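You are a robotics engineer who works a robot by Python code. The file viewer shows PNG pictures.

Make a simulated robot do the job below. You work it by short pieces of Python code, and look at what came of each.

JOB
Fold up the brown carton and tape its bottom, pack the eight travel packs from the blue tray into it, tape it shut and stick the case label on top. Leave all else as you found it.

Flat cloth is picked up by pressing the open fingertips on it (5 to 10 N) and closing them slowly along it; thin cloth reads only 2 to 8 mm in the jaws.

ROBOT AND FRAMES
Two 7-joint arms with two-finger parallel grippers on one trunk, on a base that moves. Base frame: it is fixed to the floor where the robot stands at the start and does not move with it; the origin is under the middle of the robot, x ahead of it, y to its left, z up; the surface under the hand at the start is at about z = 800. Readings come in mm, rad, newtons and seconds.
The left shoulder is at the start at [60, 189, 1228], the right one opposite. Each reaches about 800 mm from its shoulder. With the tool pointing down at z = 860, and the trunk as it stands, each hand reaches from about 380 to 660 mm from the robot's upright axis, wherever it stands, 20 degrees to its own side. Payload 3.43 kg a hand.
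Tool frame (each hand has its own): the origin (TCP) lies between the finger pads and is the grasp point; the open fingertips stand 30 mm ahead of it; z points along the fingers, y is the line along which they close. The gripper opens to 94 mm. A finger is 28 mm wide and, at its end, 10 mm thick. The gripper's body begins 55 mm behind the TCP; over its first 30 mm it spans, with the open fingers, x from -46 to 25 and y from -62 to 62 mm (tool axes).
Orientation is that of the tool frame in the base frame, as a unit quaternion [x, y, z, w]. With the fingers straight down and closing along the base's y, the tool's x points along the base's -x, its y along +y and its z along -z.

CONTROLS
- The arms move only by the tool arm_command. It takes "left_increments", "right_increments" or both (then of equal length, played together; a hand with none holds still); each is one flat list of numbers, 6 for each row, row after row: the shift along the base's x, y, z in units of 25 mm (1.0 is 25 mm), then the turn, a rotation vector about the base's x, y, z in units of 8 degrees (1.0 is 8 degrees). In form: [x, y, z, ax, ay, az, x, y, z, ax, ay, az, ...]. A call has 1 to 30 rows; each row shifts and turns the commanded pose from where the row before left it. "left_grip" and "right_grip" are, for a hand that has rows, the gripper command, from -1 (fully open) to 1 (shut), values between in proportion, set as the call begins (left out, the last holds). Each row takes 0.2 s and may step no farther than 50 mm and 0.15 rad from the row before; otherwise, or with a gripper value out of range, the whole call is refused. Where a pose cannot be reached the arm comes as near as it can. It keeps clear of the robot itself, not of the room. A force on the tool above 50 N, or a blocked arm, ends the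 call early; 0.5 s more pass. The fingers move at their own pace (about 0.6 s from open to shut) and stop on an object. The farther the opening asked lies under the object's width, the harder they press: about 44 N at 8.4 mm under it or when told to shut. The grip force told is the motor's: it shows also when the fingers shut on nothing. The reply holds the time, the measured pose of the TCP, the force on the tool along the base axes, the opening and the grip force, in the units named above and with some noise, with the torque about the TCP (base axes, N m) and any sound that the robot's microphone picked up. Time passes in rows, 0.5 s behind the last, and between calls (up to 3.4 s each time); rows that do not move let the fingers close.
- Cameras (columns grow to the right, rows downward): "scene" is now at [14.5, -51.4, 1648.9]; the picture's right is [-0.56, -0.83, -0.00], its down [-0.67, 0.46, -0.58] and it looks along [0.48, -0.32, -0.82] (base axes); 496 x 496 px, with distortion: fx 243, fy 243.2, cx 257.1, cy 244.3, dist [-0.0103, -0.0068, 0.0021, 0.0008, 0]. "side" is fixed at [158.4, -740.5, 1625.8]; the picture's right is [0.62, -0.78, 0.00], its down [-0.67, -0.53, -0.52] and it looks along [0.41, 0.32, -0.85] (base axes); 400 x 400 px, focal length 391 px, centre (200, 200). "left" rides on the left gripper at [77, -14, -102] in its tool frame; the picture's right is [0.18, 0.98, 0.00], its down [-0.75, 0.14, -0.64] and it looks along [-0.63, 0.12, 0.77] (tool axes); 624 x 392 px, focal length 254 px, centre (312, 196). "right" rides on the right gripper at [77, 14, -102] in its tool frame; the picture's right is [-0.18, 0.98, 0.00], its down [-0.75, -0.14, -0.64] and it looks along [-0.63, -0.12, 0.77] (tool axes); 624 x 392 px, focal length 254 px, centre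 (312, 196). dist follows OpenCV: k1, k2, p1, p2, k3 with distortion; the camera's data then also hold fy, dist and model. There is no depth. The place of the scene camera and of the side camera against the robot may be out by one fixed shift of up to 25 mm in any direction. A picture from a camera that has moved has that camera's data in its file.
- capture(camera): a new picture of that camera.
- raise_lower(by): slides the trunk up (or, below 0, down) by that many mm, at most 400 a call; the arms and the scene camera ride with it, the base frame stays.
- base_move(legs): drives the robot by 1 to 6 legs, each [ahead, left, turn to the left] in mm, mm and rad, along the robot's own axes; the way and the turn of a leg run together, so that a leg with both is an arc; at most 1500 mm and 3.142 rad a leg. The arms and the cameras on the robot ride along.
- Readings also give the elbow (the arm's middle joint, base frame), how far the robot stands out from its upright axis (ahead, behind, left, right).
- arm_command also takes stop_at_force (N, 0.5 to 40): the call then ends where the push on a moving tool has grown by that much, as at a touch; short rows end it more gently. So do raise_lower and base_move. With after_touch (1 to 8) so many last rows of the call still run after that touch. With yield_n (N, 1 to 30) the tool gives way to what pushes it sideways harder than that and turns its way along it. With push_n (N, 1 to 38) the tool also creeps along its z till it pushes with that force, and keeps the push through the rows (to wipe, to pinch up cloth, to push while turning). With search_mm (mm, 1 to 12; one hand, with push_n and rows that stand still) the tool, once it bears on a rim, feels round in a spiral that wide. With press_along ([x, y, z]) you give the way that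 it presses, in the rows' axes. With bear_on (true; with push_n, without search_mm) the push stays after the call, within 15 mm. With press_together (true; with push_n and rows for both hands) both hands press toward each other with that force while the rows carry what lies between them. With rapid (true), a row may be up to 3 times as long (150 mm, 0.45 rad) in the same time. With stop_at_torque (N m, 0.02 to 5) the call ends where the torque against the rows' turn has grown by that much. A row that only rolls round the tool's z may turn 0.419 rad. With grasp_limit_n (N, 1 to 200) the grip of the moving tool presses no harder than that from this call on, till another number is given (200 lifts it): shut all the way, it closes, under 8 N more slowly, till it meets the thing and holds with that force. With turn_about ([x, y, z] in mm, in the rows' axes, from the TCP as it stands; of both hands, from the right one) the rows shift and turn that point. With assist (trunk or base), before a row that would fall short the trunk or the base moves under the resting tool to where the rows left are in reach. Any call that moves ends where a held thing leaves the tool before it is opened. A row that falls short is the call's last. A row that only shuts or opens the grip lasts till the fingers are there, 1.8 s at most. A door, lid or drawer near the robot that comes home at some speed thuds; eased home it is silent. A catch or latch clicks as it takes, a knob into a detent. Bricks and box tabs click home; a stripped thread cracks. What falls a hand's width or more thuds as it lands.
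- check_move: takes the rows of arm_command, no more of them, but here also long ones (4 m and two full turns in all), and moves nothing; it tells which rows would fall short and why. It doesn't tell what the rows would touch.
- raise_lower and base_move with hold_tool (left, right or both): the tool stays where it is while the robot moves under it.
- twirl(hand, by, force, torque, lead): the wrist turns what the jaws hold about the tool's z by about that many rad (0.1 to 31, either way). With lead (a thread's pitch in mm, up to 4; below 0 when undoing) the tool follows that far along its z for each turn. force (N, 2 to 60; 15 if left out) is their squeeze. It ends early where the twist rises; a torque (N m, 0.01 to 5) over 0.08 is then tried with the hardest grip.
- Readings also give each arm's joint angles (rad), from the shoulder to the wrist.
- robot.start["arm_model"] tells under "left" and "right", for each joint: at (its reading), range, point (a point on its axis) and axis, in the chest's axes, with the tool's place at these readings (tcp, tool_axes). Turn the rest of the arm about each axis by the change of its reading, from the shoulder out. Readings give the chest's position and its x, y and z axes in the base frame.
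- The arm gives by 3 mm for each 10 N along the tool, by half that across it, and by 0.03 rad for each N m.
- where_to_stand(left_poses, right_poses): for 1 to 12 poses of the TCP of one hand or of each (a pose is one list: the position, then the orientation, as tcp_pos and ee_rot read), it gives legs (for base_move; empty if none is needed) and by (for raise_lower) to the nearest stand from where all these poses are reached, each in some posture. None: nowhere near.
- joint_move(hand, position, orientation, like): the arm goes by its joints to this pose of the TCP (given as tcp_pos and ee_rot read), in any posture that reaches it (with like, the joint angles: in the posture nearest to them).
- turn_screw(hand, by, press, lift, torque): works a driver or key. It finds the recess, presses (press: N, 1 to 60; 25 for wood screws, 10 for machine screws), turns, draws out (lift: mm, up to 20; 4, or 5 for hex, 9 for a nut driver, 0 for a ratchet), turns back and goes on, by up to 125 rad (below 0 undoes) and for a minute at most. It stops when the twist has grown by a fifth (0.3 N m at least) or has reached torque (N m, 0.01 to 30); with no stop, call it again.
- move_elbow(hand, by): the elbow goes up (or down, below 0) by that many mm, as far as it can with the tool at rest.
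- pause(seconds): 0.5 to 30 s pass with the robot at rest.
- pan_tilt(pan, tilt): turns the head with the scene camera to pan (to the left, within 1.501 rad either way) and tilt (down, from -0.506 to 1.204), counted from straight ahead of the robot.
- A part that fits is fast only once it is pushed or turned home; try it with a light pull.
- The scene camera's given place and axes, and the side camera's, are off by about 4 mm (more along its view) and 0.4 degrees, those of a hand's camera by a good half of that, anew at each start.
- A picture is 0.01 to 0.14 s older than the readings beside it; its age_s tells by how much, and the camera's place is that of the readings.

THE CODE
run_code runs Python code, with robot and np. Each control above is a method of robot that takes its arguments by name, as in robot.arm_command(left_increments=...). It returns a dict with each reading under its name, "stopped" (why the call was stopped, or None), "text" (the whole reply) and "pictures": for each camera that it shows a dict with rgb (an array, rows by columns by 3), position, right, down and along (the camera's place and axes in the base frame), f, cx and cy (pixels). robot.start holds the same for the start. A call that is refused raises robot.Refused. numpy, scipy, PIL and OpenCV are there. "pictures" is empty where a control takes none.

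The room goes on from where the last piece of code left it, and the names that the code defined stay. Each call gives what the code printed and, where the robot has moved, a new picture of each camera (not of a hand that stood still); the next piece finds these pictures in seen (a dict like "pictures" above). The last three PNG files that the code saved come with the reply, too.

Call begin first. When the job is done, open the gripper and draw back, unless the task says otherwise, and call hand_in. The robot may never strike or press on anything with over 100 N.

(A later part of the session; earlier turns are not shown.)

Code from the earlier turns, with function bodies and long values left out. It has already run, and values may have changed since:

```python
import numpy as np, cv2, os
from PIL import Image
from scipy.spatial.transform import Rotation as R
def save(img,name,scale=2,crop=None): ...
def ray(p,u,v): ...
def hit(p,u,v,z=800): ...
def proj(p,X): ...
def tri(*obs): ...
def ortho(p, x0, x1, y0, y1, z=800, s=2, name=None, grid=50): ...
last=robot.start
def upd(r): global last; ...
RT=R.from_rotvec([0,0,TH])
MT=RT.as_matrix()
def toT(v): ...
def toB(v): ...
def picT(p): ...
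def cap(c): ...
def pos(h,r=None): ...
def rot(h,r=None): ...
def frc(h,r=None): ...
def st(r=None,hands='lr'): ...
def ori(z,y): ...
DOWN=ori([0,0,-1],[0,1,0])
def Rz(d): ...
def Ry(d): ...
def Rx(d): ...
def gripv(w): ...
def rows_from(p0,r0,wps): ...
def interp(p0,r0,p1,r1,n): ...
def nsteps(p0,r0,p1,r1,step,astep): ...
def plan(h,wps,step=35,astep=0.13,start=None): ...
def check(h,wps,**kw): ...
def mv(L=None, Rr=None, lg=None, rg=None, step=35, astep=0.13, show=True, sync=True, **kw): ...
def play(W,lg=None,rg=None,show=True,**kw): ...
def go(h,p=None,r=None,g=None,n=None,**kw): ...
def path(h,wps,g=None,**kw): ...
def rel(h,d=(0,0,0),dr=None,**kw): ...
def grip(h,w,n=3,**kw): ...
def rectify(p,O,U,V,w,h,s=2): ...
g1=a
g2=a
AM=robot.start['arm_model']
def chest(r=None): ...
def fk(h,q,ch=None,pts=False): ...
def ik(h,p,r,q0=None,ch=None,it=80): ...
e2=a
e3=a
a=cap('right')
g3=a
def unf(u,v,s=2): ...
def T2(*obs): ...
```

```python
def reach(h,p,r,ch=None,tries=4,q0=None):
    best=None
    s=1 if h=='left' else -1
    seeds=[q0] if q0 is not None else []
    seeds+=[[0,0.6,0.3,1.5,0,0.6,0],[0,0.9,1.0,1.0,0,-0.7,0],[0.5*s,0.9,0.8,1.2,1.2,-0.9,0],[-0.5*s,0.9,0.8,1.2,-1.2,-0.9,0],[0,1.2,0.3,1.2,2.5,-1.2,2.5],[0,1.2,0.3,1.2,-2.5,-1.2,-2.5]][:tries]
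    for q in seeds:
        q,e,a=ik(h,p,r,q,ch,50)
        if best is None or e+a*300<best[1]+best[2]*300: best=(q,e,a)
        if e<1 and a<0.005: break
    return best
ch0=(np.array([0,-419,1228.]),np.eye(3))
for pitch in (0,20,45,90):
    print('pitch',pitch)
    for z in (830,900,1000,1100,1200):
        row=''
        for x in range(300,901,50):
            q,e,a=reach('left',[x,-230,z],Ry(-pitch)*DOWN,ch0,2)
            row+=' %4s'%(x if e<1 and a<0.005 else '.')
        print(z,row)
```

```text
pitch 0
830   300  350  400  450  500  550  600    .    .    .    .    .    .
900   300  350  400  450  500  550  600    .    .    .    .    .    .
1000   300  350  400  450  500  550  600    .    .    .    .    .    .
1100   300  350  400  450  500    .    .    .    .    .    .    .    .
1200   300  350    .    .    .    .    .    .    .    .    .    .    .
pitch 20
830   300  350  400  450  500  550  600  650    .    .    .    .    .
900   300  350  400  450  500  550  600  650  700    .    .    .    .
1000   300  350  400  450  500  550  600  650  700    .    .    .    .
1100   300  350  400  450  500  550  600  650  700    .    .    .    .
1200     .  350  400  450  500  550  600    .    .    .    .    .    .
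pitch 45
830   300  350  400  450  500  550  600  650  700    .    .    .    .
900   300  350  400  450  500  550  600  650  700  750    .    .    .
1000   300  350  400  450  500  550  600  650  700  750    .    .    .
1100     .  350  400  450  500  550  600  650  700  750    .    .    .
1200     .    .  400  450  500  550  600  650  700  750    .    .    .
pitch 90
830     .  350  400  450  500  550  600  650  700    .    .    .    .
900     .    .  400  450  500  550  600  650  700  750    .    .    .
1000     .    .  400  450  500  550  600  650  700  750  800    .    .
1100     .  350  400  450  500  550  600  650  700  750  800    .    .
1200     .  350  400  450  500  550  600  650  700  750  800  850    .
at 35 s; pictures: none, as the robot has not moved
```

```python
path('right',[([470,-690,1000],Ry(-20)*DOWN),([480,-600,1010],DOWN)])
path('left',[([560,-150,1030],Ry(-16)*DOWN),([480,-200,1010],DOWN)])
r=upd(robot.base_move(legs=[[70,0,0]])); st(); print(chest()[0])
cl=cap('left');cr=cap('right')
ortho(cl,370,760,-400,-30,806,2.6,'a.png',25)
ortho(cr,370,760,-760,-390,814,2.6,'b.png',25);
```

```text
r p [ 469.  -678.2  998.9] z [ 0.3  -0.01 -0.95] y [ 0.01  1.   -0.  ] F [-0.3  0.7  0.7] T [ 0.   -0.02  0.01] w 94.0 g 0.0
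  >> right hand out of reach, approached as far as the arm can: row 4 (row 4: the arm can't take that pose from this posture; short by 18.0 mm and 0.07 rad)
l p [ 483.9 -202.1 1006.8] z [ 0.  0. -1.] y [0. 1. 0.] F [ 1.1  0.5 -0.5] T [ 0.   -0.01 -0.01] w 93.9 g 0.1
l p [ 551.6 -201.5 1007.3] z [-0.  0. -1.] y [0. 1. 0.] F [-1.  -0.1  0. ] T [-0.    0.01 -0.02] w 93.9 g 0.2
r p [ 538.9 -679.2  999.8] z [ 0.3  -0.   -0.95] y [ 0.01  1.   -0.  ] F [-0.2 -0.4 -0.9] T [ 0.03 -0.02  0.02] w 94.0 g 0.2
[  70.83 -419.52 1227.7 ]
at 41 s; pictures: scene, right, left, side, a.png, b.png
```

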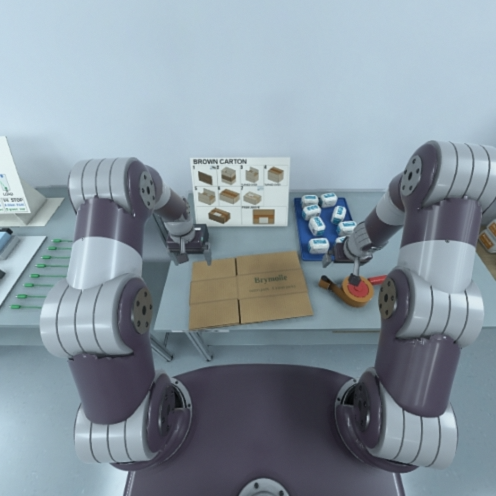

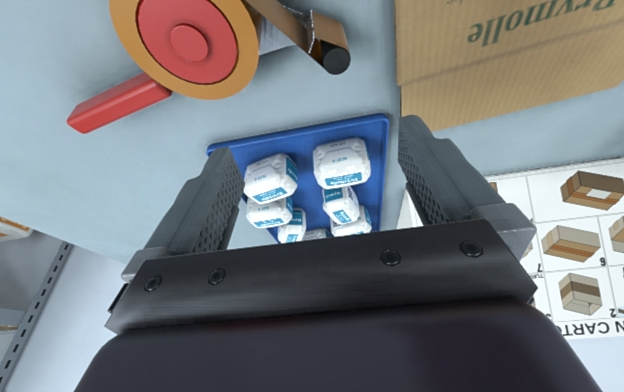

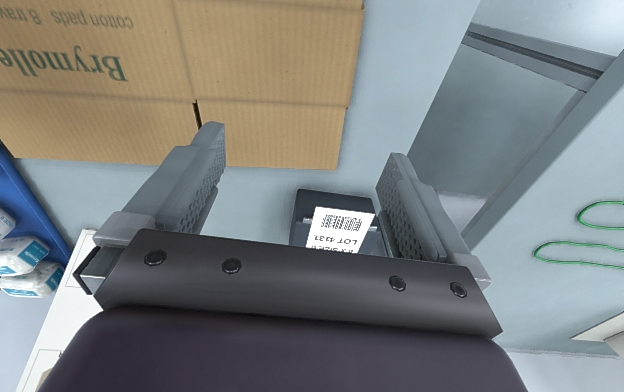

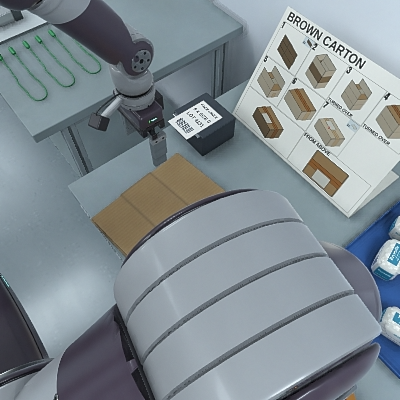

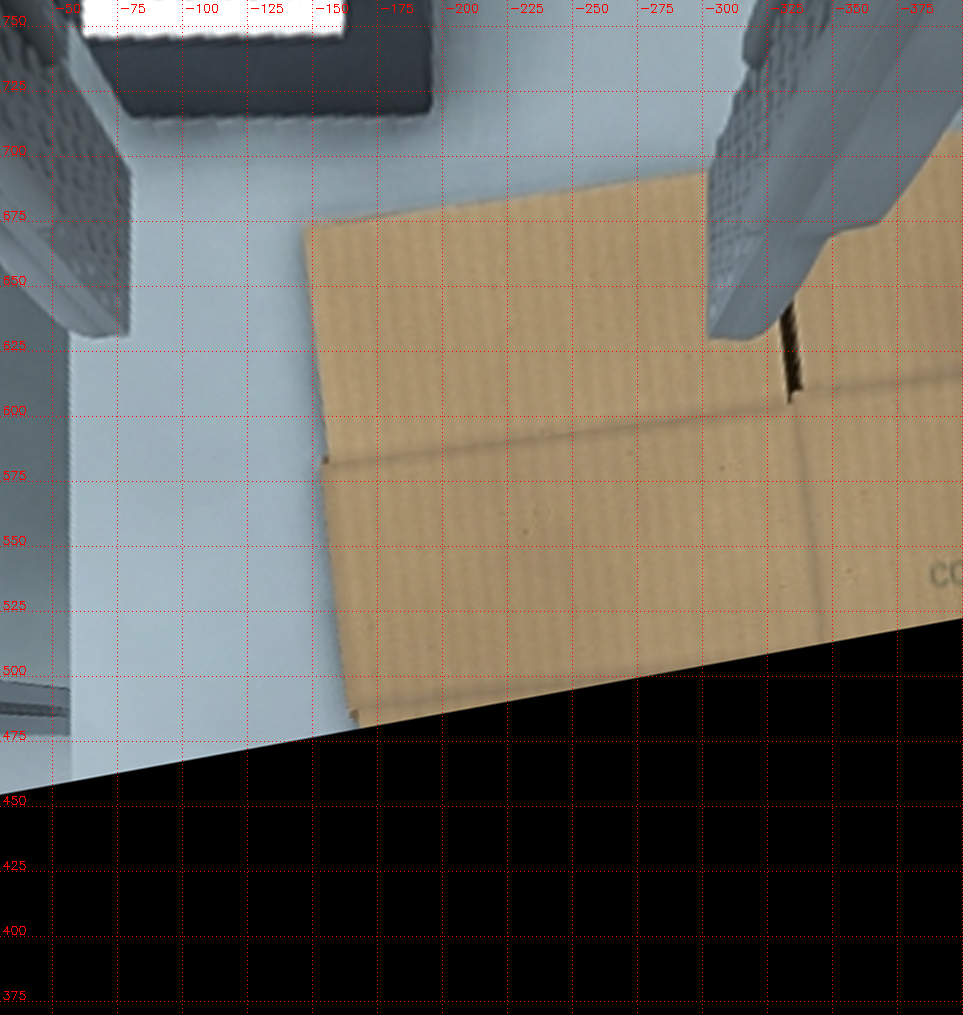

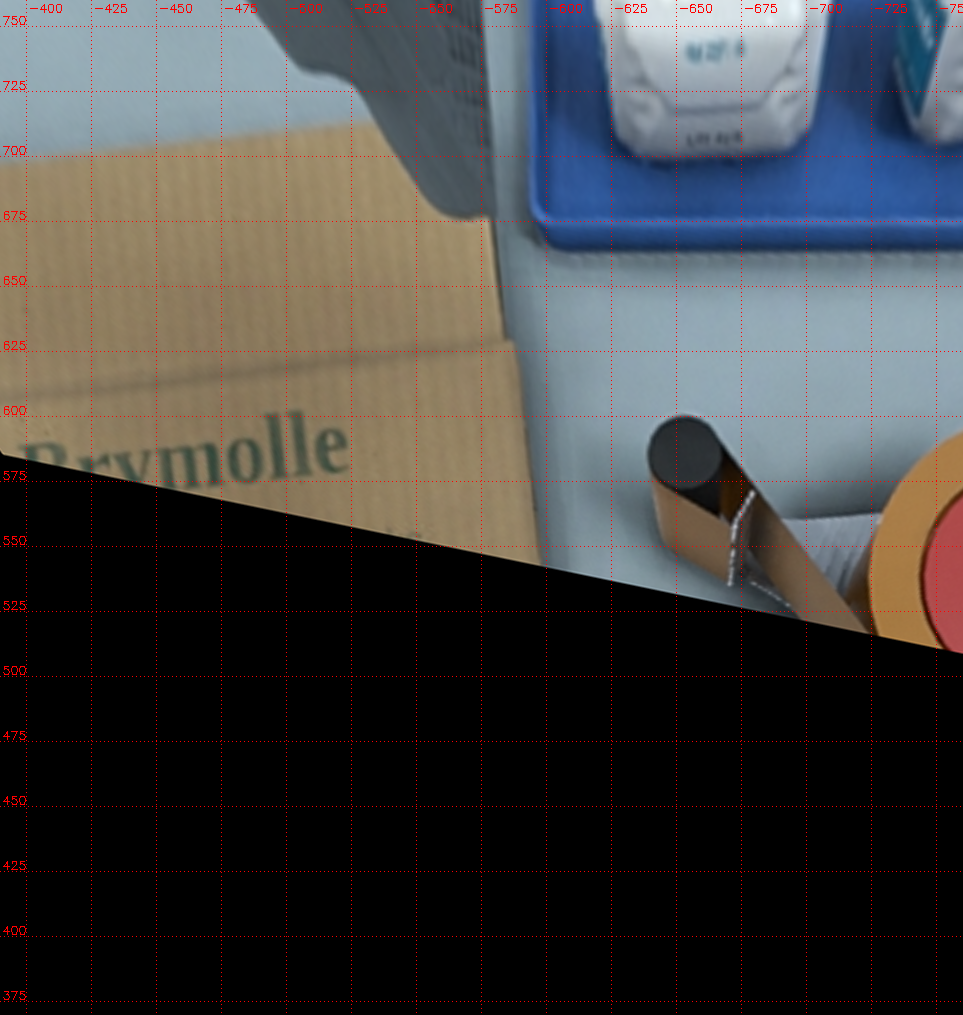

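```python
print(last['right_joint angles'],last['left_joint angles'])
def jm(h,p,r,like=None):
    a=dict(hand=h,position=[float(x) for x in toB(p)],orientation=[float(x) for x in (RT*r).as_quat()])
    if like is not None: a['like']=[float(x) for x in like]
    rr=upd(robot.joint_move(**a)); st(rr,h[0]); print(rr[h+'_joint angles']); return rr
def jm2(h,p,r,seed=[0,0.6,0.3,1.5,0,0.6,0]):
    q,e,a=ik(h,p,r,seed); print('ik',q.round(2),round(e,1),round(a,3))
    return jm(h,p,r,q)
YW=6.1
ex=Rz(YW).apply([1,0,0]); ey=Rz(YW).apply([0,1,0]); ez=np.array([0,0,1.])
A0=np.array([532,-158.5,0]); C0=np.array([578,-594,0.])
RD=Rz(YW)*DOWN
jm2('right',C0-22*ey+ez*1000,RD)
mv(L=[(A0+22*ey+ez*900,RD),(A0+22*ey+ez*845,RD)],Rr=[(C0-22*ey+ez*900,RD),(C0-22*ey+ez*880,RD)],lg=0,rg=0)
```

```text
[0.19, 0.798, -0.141, 2.168, -1.901, -0.058, 1.721] [0.073, 0.613, 0.361, 1.569, -0.002, 0.6, -0.072]
ik [ 0.01  0.72  0.31  1.45  0.    0.66 -0.13] 0.0 0.0
r p [ 582.  -615.8 1000.2] z [ 0.  0. -1.] y [-0.11  0.99  0.  ] F [-0.2  0.3  0.3] T [-0.02  0.03 -0.01] w 94.0 g 0.0
[0.01, 1.073, -0.476, 1.892, 0.002, 0.649, -0.126]
l p [ 530.7 -134.   843.8] z [ 0.   -0.01 -1.  ] y [-0.11  0.99 -0.01] F [-0.6 -0.1 -0.5] T [ 0.03 -0.03  0.02] w 0.0 g 33.8
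r p [ 577.8 -613.8  880.5] z [-0.   -0.01 -1.  ] y [-0.11  0.99 -0.01] F [-0.9 -0.   0.3] T [ 0.01 -0.02  0.  ] w 0.0 g 34.3
at 45 s; pictures: scene, right, left, side
```

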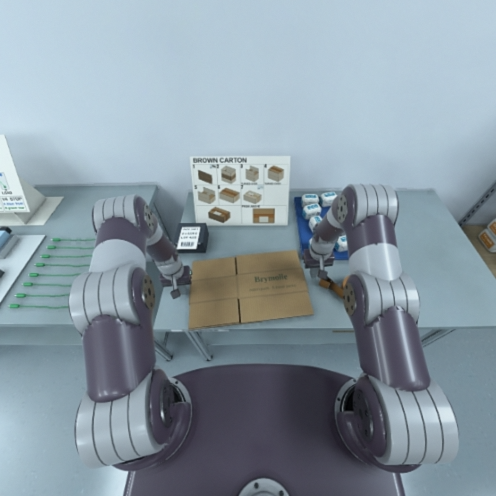

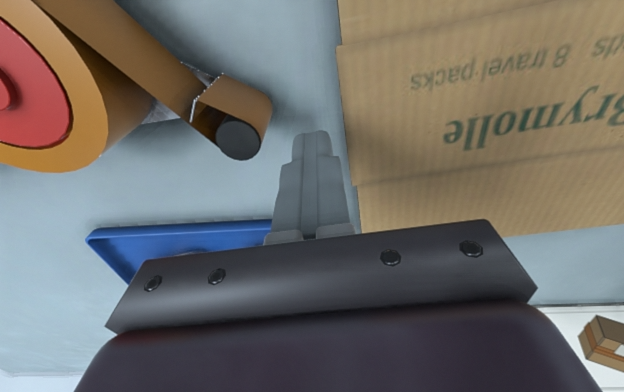

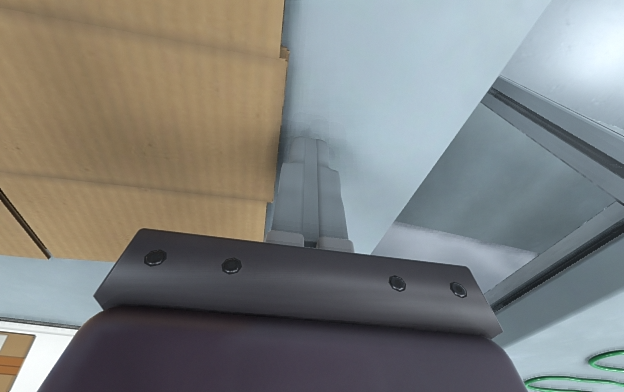

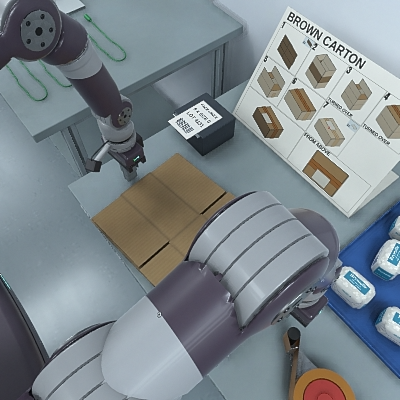

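```python
def touch(h,d,dist,f=3,step=2,**kw):
    d=np.array(d,float);d/=np.linalg.norm(d); n=int(np.ceil(dist/step))
    row=np.r_[toB(d*dist/n)/25,0,0,0]
    return play({h:[row]*n},stop_at_force=f,**kw)
def inc(h,d=(0,0,0),rv=(0,0,0),n=None,g=None,**kw):
    d=np.array(d,float);rv=np.radians(np.array(rv,float))
    n=n or max(1,int(np.ceil(np.linalg.norm(d)/30)),int(np.ceil(np.linalg.norm(rv)/0.12)))
    return play({h:[np.r_[toB(d)/25/n,toB(rv)/np.radians(8)/n]]*n},lg=g if h=='left' else None,rg=g if h=='right' else None,**kw)
def inc2(dl,dr,n=None,rvl=(0,0,0),rvr=(0,0,0),**kw):
    dl=np.array(dl,float);dr=np.array(dr,float)
    n=n or max(1,int(np.ceil(max(np.linalg.norm(dl),np.linalg.norm(dr))/30)),int(np.ceil(max(np.linalg.norm(rvl),np.linalg.norm(rvr))/7)))
    return play({'left':[np.r_[toB(dl)/25/n,toB(rvl)/8/n]]*n,'right':[np.r_[toB(dr)/25/n,toB(rvr)/8/n]]*n},**kw)
def still(s=0.8,hands='lr'):
    r=upd(robot.pause(seconds=s)); st(r,hands); return r
go('right',C0-22*ey+ez*842,RD,step=15)
touch('left',[0,0,-1],20,3,1.5); still(0.6,'l'); inc('left',[0,0,2.5])
touch('right',[0,0,-1],20,3,1.5); still(0.6,'r'); inc('right',[0,0,4])
```

```text
r p [ 581.5 -617.   841.7] z [-0.  0. -1.] y [-0.1   0.99  0.  ] F [-0.4  0.2 -0.6] T [-0.02  0.01  0.03] w 0.0 g 33.5
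l p [ 531.6 -136.3  830.5] z [ 0. -0. -1.] y [-0.11  0.99 -0.  ] F [-0.2  0.5 -0.4] T [ 0.02 -0.03  0.  ] w 0.0 g 33.9
STOPPED stopped in row 13 (left hand): the force on the tool changed by as much as was asked; the commanded pose now lies on the row's line, as far along as the tool got
l p [ 531.4 -136.2  830.4] z [ 0.   -0.01 -1.  ] y [-0.11  0.99 -0.01] F [-0.5 -0.   0.1] T [ 0.01 -0.01 -0.04] w 0.0 g 34.2
l p [ 530.2 -135.6  831.9] z [ 0.   -0.01 -1.  ] y [-0.11  0.99 -0.01] F [ 0.5 -0.1 -0.1] T [-0.    0.02  0.  ] w 0.0 g 34.0
r p [ 583.4 -616.9  830.1] z [ 0.  0. -1.] y [-0.1   0.99  0.  ] F [ 0.6 -1.   0.3] T [ 0.02 -0.01  0.04] w 0.0 g 34.1
STOPPED stopped in row 10 (right hand): the force on the tool changed by as much as was asked; the commanded pose now lies on the row's line, as far along as the tool got
r p [ 583.4 -617.   830.1] z [ 0.  0. -1.] y [-0.1   0.99  0.  ] F [0.5 1.  0. ] T [ 0.04 -0.01 -0.02] w 0.0 g 34.3
r p [ 582.7 -616.4  834.3] z [ 0.  0. -1.] y [-0.1   0.99  0.  ] F [-0.6 -0.1  0.6] T [ 0.   -0.02  0.  ] w 0.0 g 34.2
at 54 s; pictures: scene, right, left, side
```

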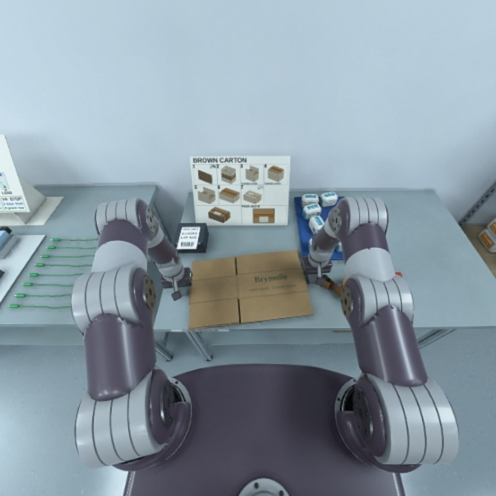

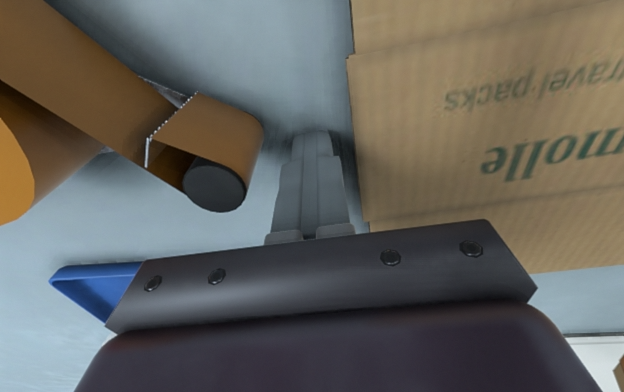

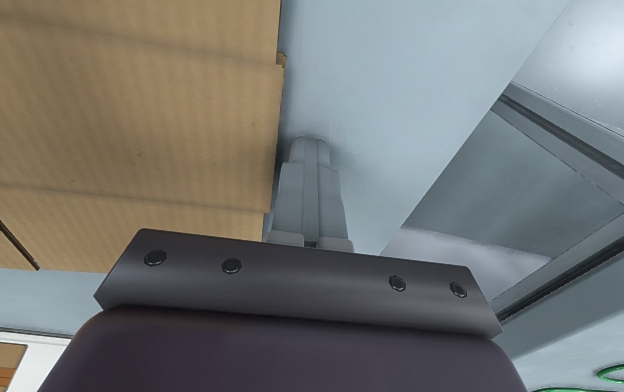

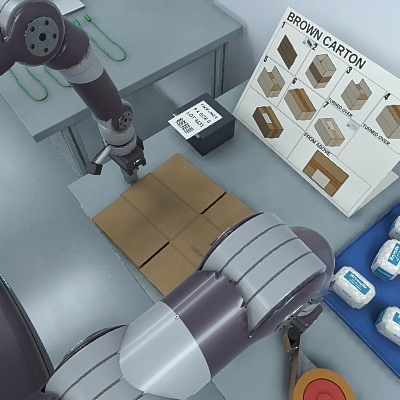

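```python
inc('left',[0,0,-0.8],show=False)
touch('right',ey,34,6,2); still(0.8)
print('gap',(pos('left')-pos('right'))@ey)
```

```text
r p [ 577.1 -590.4  834.9] z [ 0.  0. -1.] y [-0.1   0.99  0.  ] F [-0.4 -0.2  0. ] T [-0.04 -0.02 -0.02] w 0.0 g 33.3
STOPPED stopped in row 16 (right hand): the force on the tool changed by as much as was asked; the commanded pose now lies on the row's line, as far along as the tool got
l p [ 530.3 -134.4  831.8] z [ 0. -0. -1.] y [-0.11  0.99 -0.  ] F [-0.1  1.1 -0.4] T [ 0.05 -0.02  0.  ] w 0.0 g 34.4
r p [ 577.2 -590.5  835.2] z [ 0.  0. -1.] y [-0.1   0.99  0.  ] F [ 0.3 -1.5  0.1] T [-0.02 -0.    0.  ] w 0.0 g 33.2
gap 458.540569775603
at 58 s; pictures: scene, right, side
```

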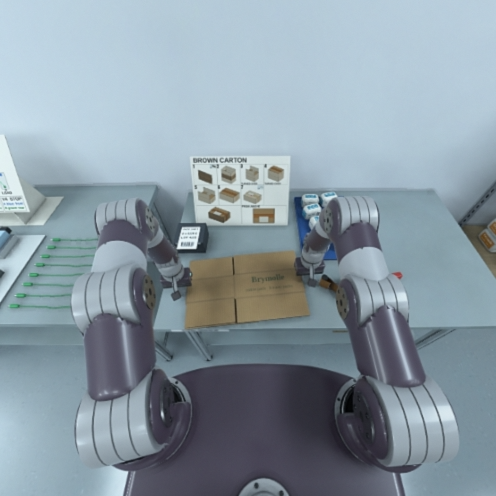

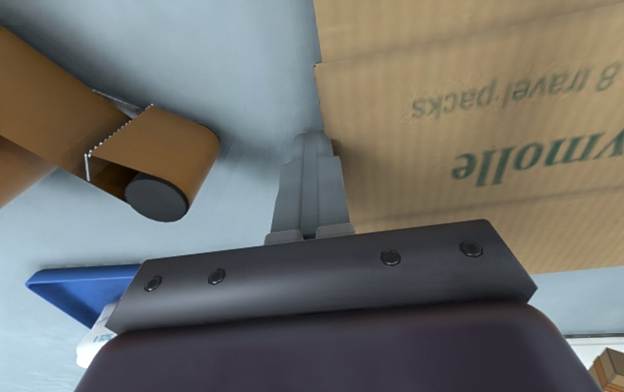

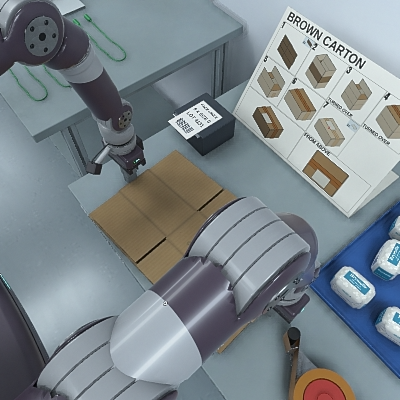

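```python
def arcC(a0,a1,n,pre=0):
    rows=[]
    an=np.radians(np.linspace(a0,a1,n+1))
    for i in range(n):
        d=ey*180*(np.cos(an[i])-np.cos(an[i+1]))+ez*180*(np.sin(an[i+1])-np.sin(an[i]))
        rows.append(np.r_[toB(d)/25,0,0,0])
    return rows
inc('right',ey*2.5,n=2); still(0.6)
play({'right':arcC(3.3,18,8)},stop_at_force=15); still(0.6)
print('gap',(pos('left')-pos('right'))@ey)
```

```text
r p [ 576.8 -589.2  834.7] z [ 0. -0. -1.] y [-0.1   0.99 -0.  ] F [ 0.9 -6.1  0.5] T [-0.15  0.03  0.04] w 0.0 g 33.9
l p [ 530.2 -133.6  831.8] z [ 0.  0. -1.] y [-0.1   0.99  0.  ] F [-0.4  6.4  0. ] T [ 0.19  0.04 -0.01] w 0.0 g 34.2
r p [ 576.8 -589.   834.7] z [ 0. -0. -1.] y [-0.1   0.99 -0.  ] F [ 1.4 -5.7 -0.5] T [-0.14 -0.05 -0.01] w 0.0 g 34.0
r p [ 577.  -579.8  880.8] z [ 0. -0. -1.] y [-0.1   0.99 -0.  ] F [ 0.8 -8.2  0.3] T [-0.22  0.01  0.1 ] w 0.0 g 34.0
l p [ 530.7 -132.8  832.2] z [ 0.  0. -1.] y [-0.11  0.99  0.  ] F [-1.   8.5 -0.3] T [ 0.19  0.01 -0.01] w 0.0 g 34.4
r p [ 577.1 -579.8  880.9] z [ 0. -0. -1.] y [-0.1   0.99 -0.  ] F [-0.1 -8.5  1.3] T [-0.19 -0.02  0.11] w 0.0 g 33.9
gap 449.4255047661247
at 62 s; pictures: scene, right, side
```

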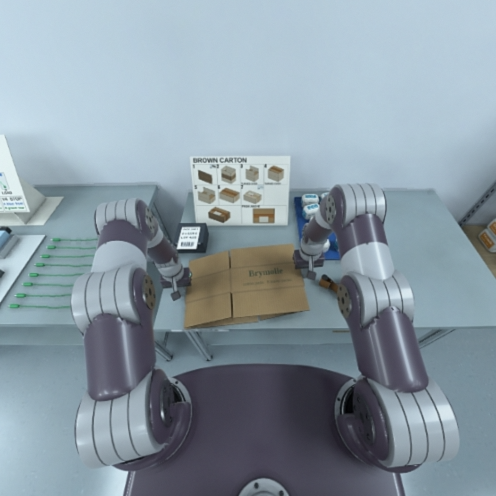

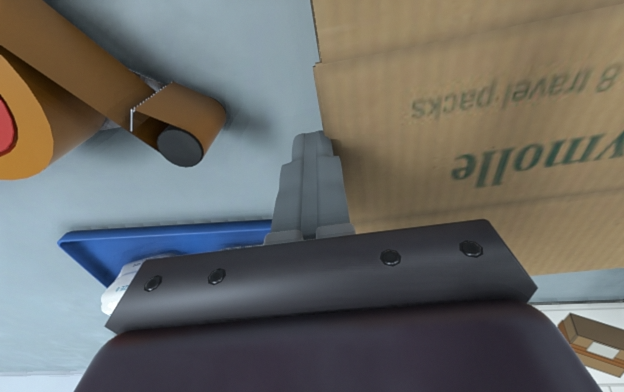

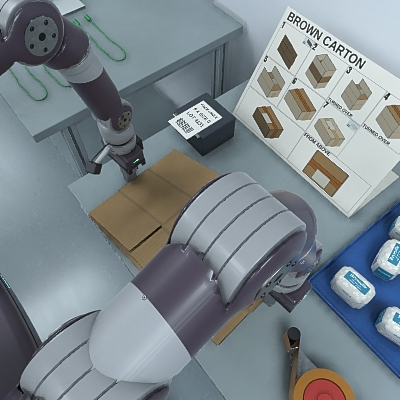

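```python
def log2(tag=''):
    r=upd(robot.pause(seconds=0.6))
    d=pos('left')-pos('right')
    AC=np.hypot(d@ey-20,-d[2]+2.5)
    phi=np.degrees(np.arccos(np.clip((AC**2-259.5**2-179.5**2)/(2*259.5*179.5),-1,1)))
    print(tag,'AC %.1f phi %.1f'%(AC,phi),'Fl',frc('left').round(1),'Fr',frc('right').round(1))
log2()
for a0,a1 in ((18,27),(27,36),(36,45)):
    r=play({'right':arcC(a0,a1,4)},stop_at_force=15,show=False); log2(a1)
    if r['stopped']: print(r['stopped']);break
```

```text
AC 432.5 phi 20.1 Fl [-0.9  9.1 -0.6] Fr [ 0.4 -8.3  0.1]
27 AC 427.2 phi 27.0 Fl [-0.9  6.1 -0.6] Fr [ 0.9 -6.8  0.8]
36 AC 419.0 phi 35.3 Fl [-0.5  9.4 -0.3] Fr [  1.1 -10.    4.2]
45 AC 407.0 phi 44.8 Fl [-0.8  9.5 -1.5] Fr [-0.2 -9.4  5.8]
at 69 s; pictures: scene, right, side
```

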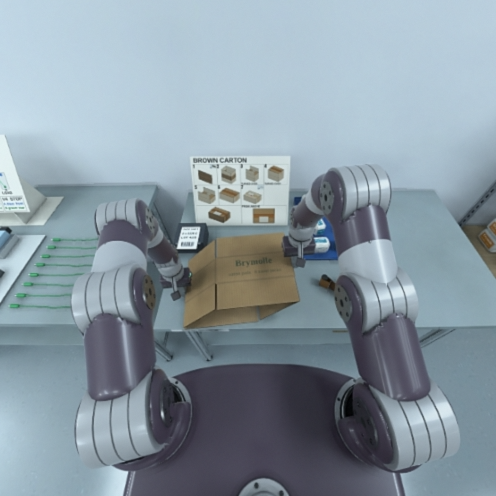

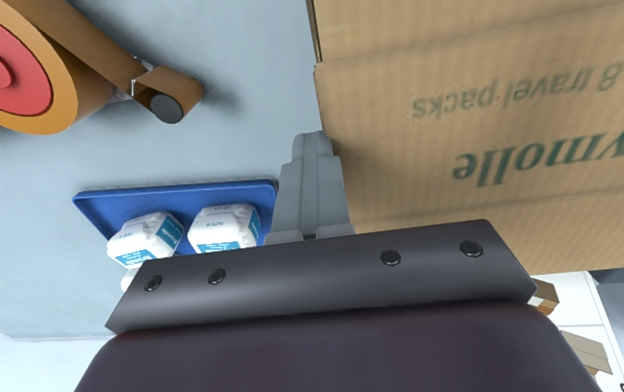

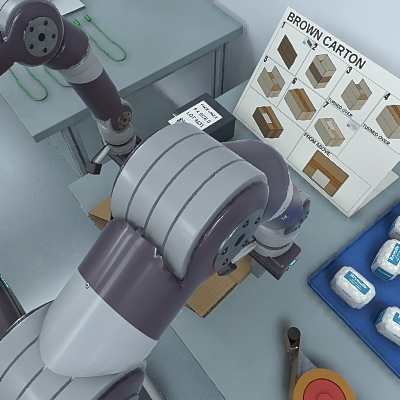

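```python
for a0,a1 in ((45,40),(40,35),(35,30),(30,25)):
    r=play({'right':arcC(a0,a1,3)},show=False); log2(a1)
    if abs(frc('right')[1])<1: break
```

```text
40 AC 412.7 phi 40.5 Fl [-0.5  8.5 -1.1] Fr [ 1.9 -8.4  5.1]
35 AC 419.0 phi 35.3 Fl [-0.3  8.9 -0.8] Fr [ 1.8 -8.2  3.3]
30 AC 423.6 phi 30.9 Fl [-0.7  7.  -0.5] Fr [-1.1 -6.8  3. ]
25 AC 428.8 phi 25.1 Fl [-0.9  6.8 -0.5] Fr [-0.1 -5.6  1.9]
at 76 s; pictures: scene, right, side
```

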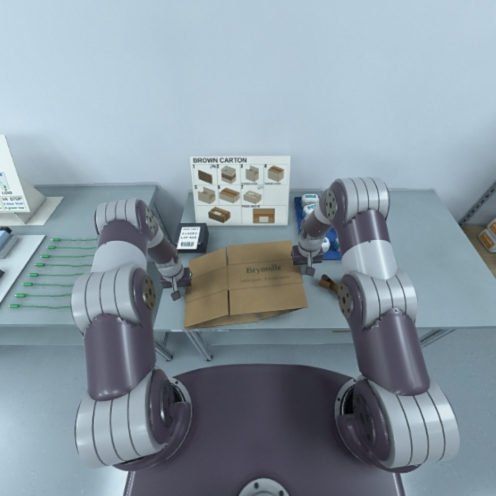

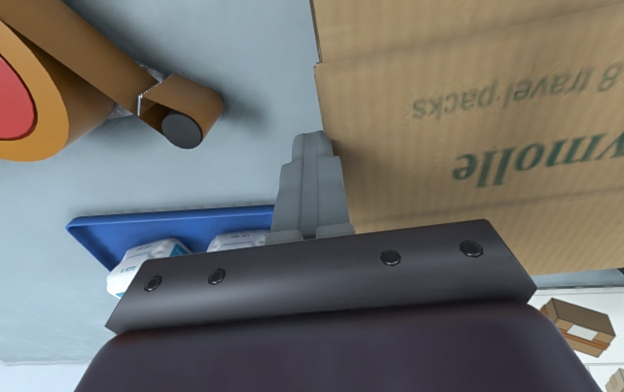

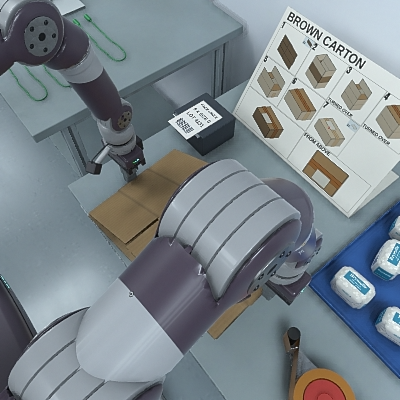

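```python
for a0,a1 in ((25,21),(21,17),(17,13),(13,9)):
    r=play({'right':arcC(a0,a1,3)},show=False); log2(a1)
    if abs(frc('right')[1])<1: break
```

```text
21 AC 431.2 phi 22.1 Fl [-0.7  8.2 -0.4] Fr [ 1.3 -8.4  1.2]
17 AC 433.3 phi 18.8 Fl [-0.9  7.5 -0.3] Fr [ 1.6 -7.   1.4]
13 AC 435.0 phi 15.8 Fl [-1.2  5.9 -0.6] Fr [ 0.6 -5.8  0.9]
9 AC 437.3 phi 10.3 Fl [-0.8  6.1  0.2] Fr [ 1.5 -6.6  0.3]
at 82 s; pictures: scene, right, side
```

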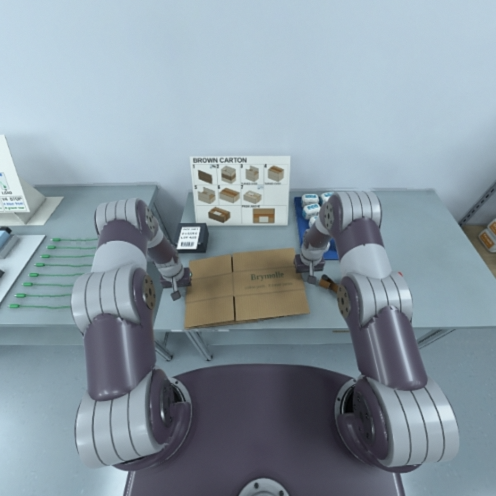

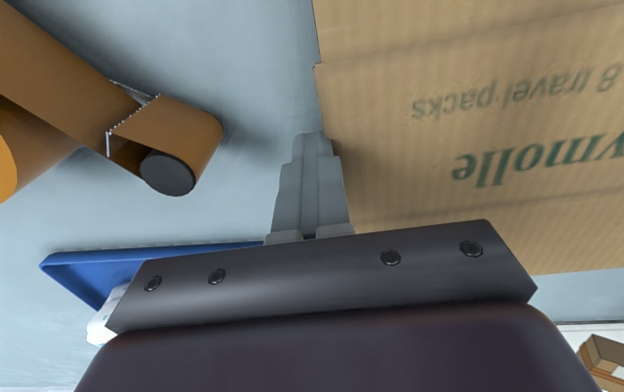

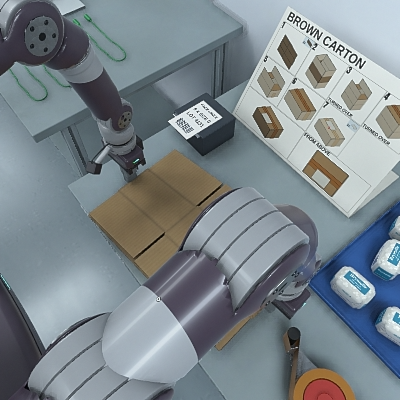

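```python
r=play({'right':arcC(9,30,8)},stop_at_force=15,show=False); log2(30)
inc('right',[0,0,2],show=False)
r=play({'right':arcC(30,53,8)},stop_at_force=15,show=False); log2(53)
upd(robot.pause(seconds=3)); log2(53)
for a0,a1 in ((53,43),(43,33),(33,25),(25,18),(18,12)):
    r=play({'right':arcC(a0,a1,3)},show=False); log2(a1)
    if abs(frc('right')[1])<1: break
```

```text
30 AC 423.6 phi 31.0 Fl [ 0.2  6.9 -1.2] Fr [ 0.8 -7.3  3. ]
53 AC 395.0 phi 52.7 Fl [-1.6  7.9 -0.8] Fr [ 1.6 -6.   5.8]
53 AC 394.8 phi 52.8 Fl [-0.5  7.2 -1.4] Fr [ 1.  -5.7  5.7]
43 AC 407.9 phi 44.2 Fl [-0.1  4.2 -0.3] Fr [ 0.2 -4.6  2.2]
33 AC 419.7 phi 34.7 Fl [-1.1  4.4 -0.1] Fr [ 0.4 -4.4  2. ]
25 AC 426.3 phi 28.1 Fl [-0.2  4.9 -0.5] Fr [-0.1 -5.9  3.3]
18 AC 432.5 phi 20.1 Fl [ 0.2  5.5 -0.2] Fr [ 1.3 -6.5  1.3]
12 AC 434.7 phi 16.3 Fl [-0.2  7.8  0. ] Fr [ 0.5 -8.8  1.8]
at 101 s; pictures: scene, right, side
```

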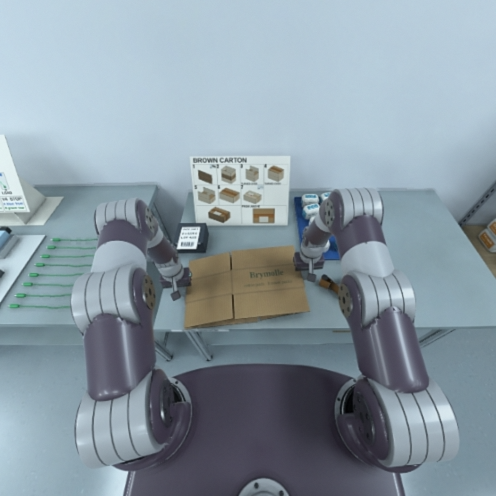

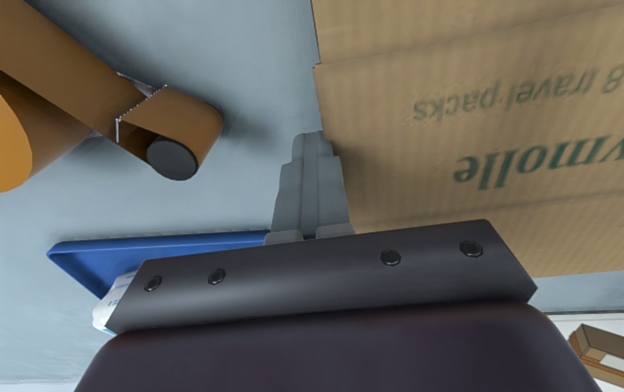

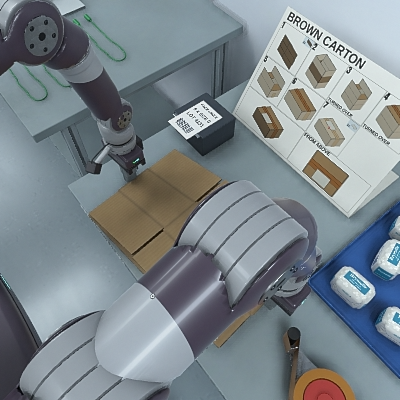

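```python
inc('right',-ey*2,n=2,show=False); log2()
inc('right',-ey*3,n=2,show=False); log2()
inc('right',-ey*8,n=3,show=False); log2()
a=cap('scene'); save(a,'a.png',5,(170,230,340,350))
a=cap('left'); save(a['rgb'][::-1,::-1],'b.png',1.5)
```

```text
AC 436.3 phi 13.0 Fl [-0.2  4.3 -0.2] Fr [-0.3 -3.1  0.1]
 AC 439.0 phi 1.4 Fl [ 0.4  0.2 -0.7] Fr [-0.3 -0.8  0.9]
 AC 447.2 phi 0.0 Fl [-0.  -0.3  0.2] Fr [ 0.3 -0.  -0.4]
at 106 s; pictures: scene, right, side, a.png, b.png
```

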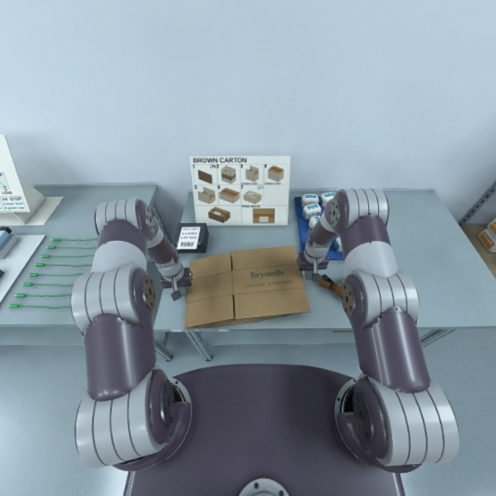

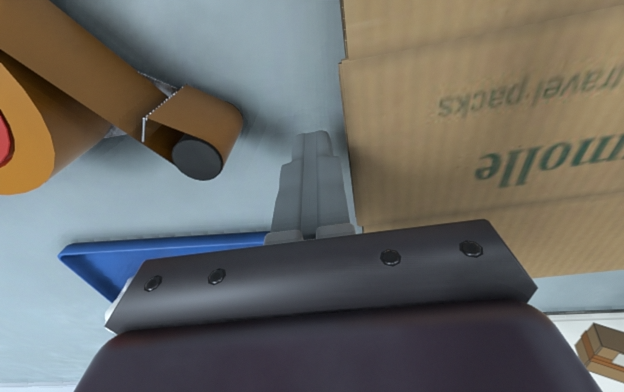

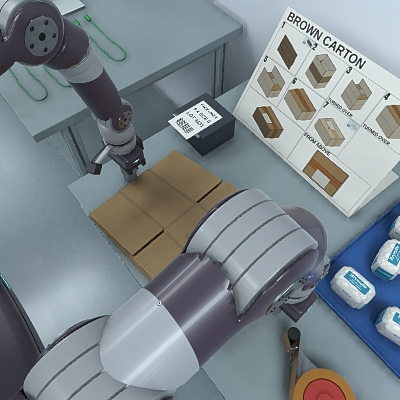

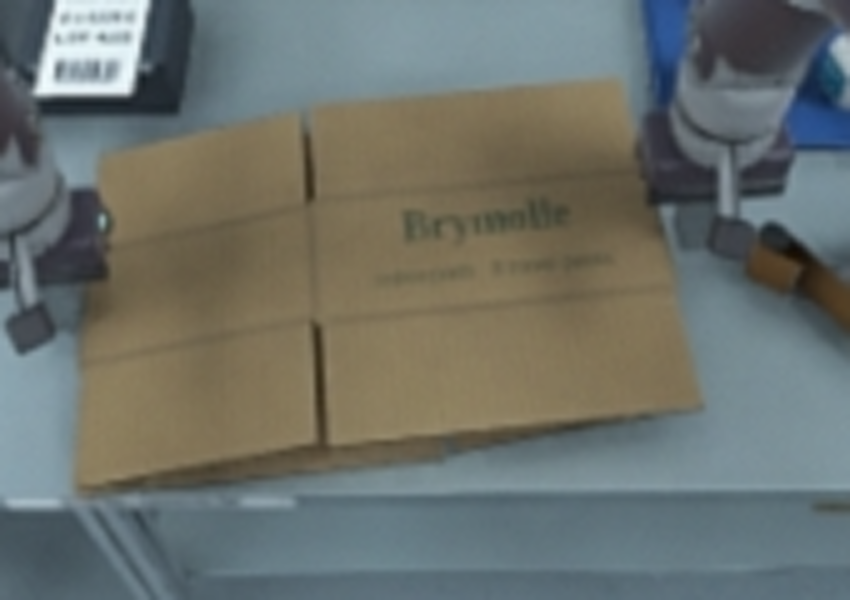

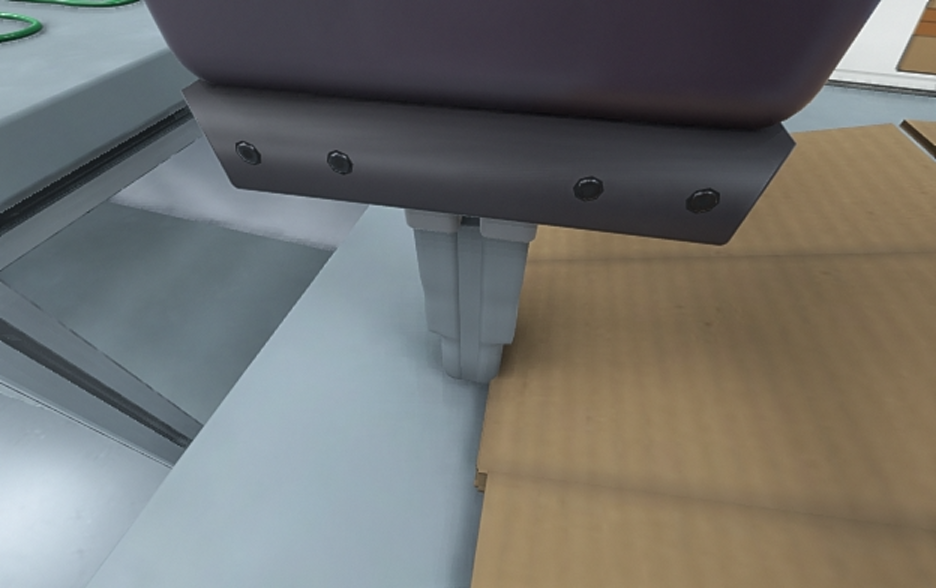

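```python
inc2(ey*15,-ey*2,show=False)
mv(L=[(pos('left')+[0,0,60],None),([470,-180,1000],DOWN)],Rr=[(pos('right')+[0,0,80],None),([500,-680,1030],DOWN)])
r=upd(robot.base_move(legs=[[-110,0,0]])); st(); print(chest()[0])
HF=ori(ex,ez)   # left hand pointing along the carton, closing vertically, camera on the left
print(HF.as_matrix())
q,e,a=ik('left',[350,-275,828],HF,[0,0.9,1.0,1.0,0,-0.7,1.5]); print(q,e,a)
q,e,a=ik('left',[350,-275,828],HF,[0,0.9,1.0,1.0,0,-0.7,-1.5]); print(q,e,a)
print([x.round() for x in fk('left',q,None,True)[2]])
```

```text
l p [ 468.6 -179.7  998. ] z [-0.  0. -1.] y [0.01 1.   0.  ] F [-0.1 -0.7 -0.1] T [ 0.    0.   -0.01] w 0.0 g 34.1
r p [ 498.1 -681.4 1030.4] z [ 0.  0. -1.] y [0. 1. 0.] F [ 0.7 -0.7  0. ] T [-0.    0.02  0.  ] w 0.0 g 34.3
l p [ 353.2 -179.1 1000. ] z [-0.  0. -1.] y [0. 1. 0.] F [-0.3  0.3  0.3] T [-0.02 -0.   -0.03] w 0.0 g 33.9
r p [ 386.  -679.3 1031. ] z [ 0.  0. -1.] y [-0.  1.  0.] F [-0.1  0.2 -0.7] T [-0.02  0.01  0.01] w 0.0 g 33.9
[ -42.47 -420.44 1228.2 ]
[[-0.11  0.    0.99]
 [ 0.99  0.    0.11]
 [ 0.    1.    0.  ]]
[-0.47  1.51  1.    1.04  0.62 -1.92 -1.33] 0.005502402669653991 1.0403673909005203e-05
[-0.47  1.39  1.34  0.69  0.6  -1.81 -1.41] 0.0120141844126136 3.767908613651902e-05
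[array([  17., -230., 1129.]), array([  17., -230., 1229.]), array([ 156., -301., 1257.]), array([ 184., -316., 1097.]), array([ 192., -320., 1005.]), array([ 146., -297.,  828.]), array([ 216., -289.,  828.])]
at 111 s; pictures: scene, right, left, side
```

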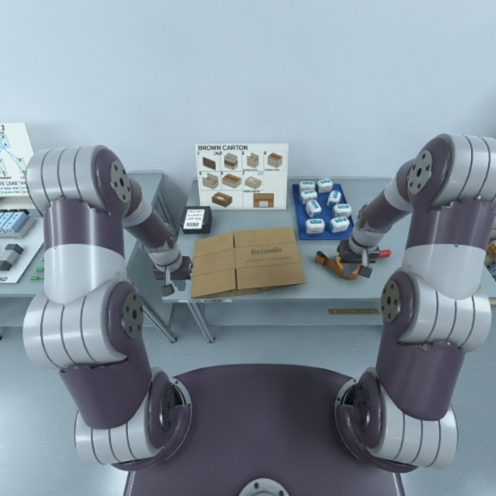

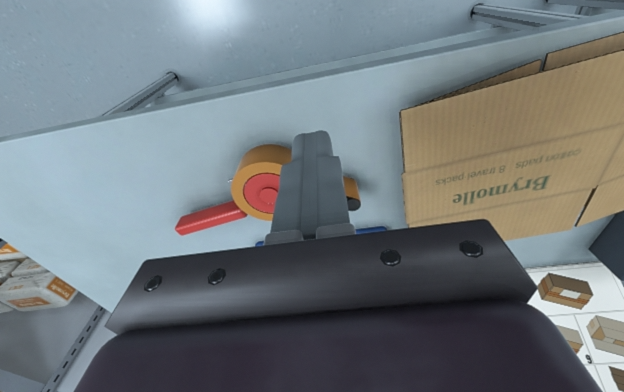

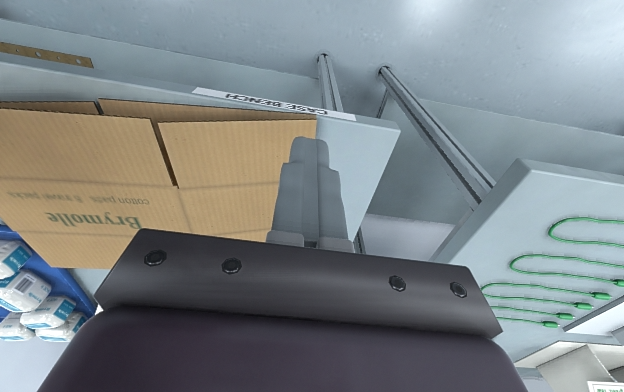

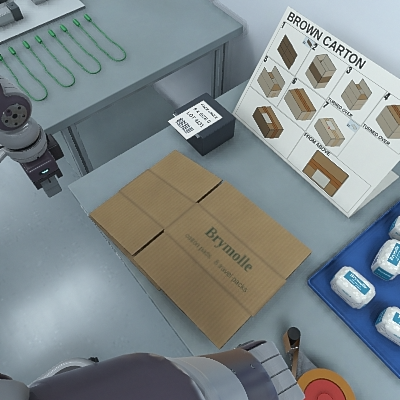

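```python
def chk(h,wps,**kw):
    t=check(h,wps); print(t); return t.startswith('every')
w=[([370,-230,1000],DOWN),([400,-230,950],Ry(-45)*DOWN),([390,-230,910],Ry(-90)*DOWN),([360,-260,880],HF),([345,-280,832],HF)]
if chk('left',w):
    path('left',w,g=40); print(last['left_joint angles'])
    f1=cap('left'); save(np.rot90(f1['rgb'],-1),'a.png',2)
```

```text
every row is in reach
l p [ 347.  -280.3  832.7] z [0.99 0.11 0.01] y [-0.01  0.    1.  ] F [-0.2 -0.3 -0.6] T [-0.02  0.01  0.03] w 40.2 g 0.1
[-0.511, 1.405, 1.25, 0.822, 0.653, -1.848, -1.367]
at 119 s; pictures: scene, left, side, a.png
```

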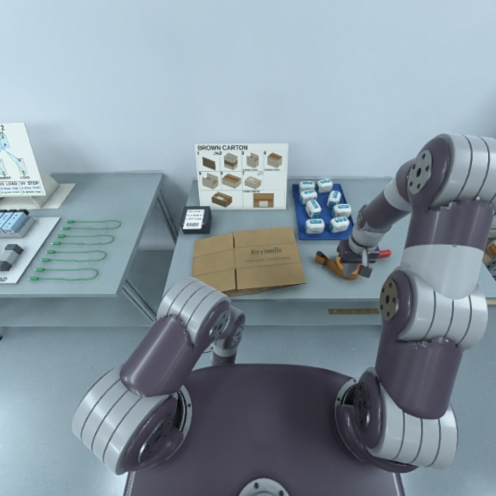

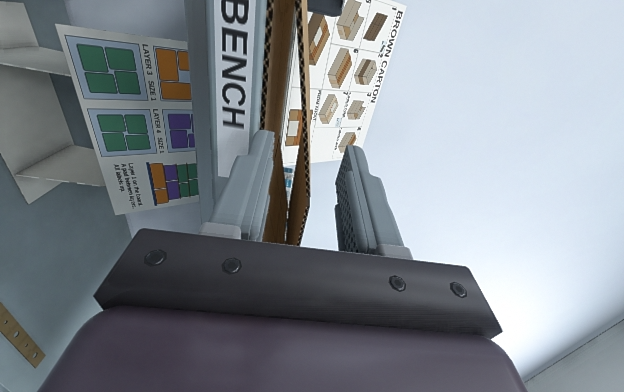

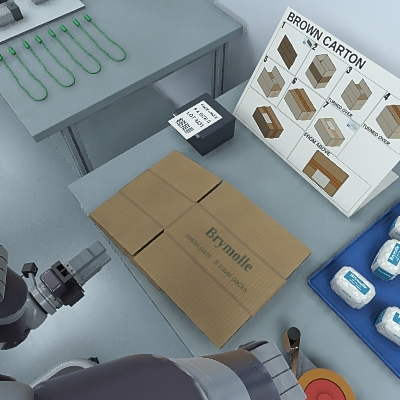

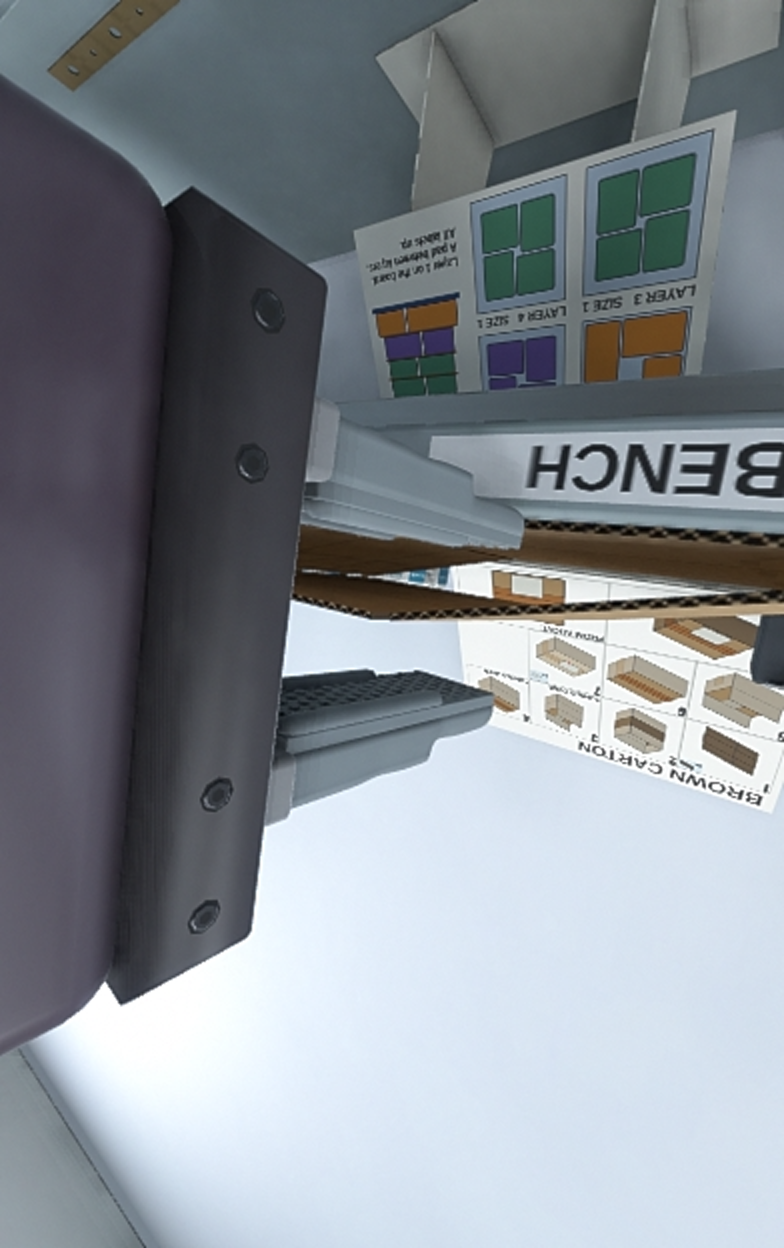

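```python
def vview(p,O,U,u0,u1,z0,z1,s=4,name=None,grid=10):
    O=np.array([O[0],O[1],0.]);U=np.array(U,float)
    im=rectify(p,O+U*u0+ez*z1,U,-ez,u1-u0,z1-z0,s).copy()
    for z in np.arange(np.ceil(z0/grid)*grid,z1,grid):
        r=int((z1-z)*s); im[r:r+1,::5]=(255,0,0); cv2.putText(im,str(int(z)),(2,r-2),0,0.4,(255,0,0),1)
    for u in np.arange(np.ceil(u0/grid/2)*grid*2,u1,grid*2):
        c=int((u-u0)*s); im[::5,c:c+1]=(255,0,0); cv2.putText(im,str(int(u)),(c+2,12),0,0.4,(255,0,0),1)
    if name: Image.fromarray(im).save(name)
    return im
Bn=np.array([408.8,-330.8,0])
vview(f1,Bn,-ey,-180,100,785,860,4,'a.png');
```

```text
at 119 s; pictures: a.png
```

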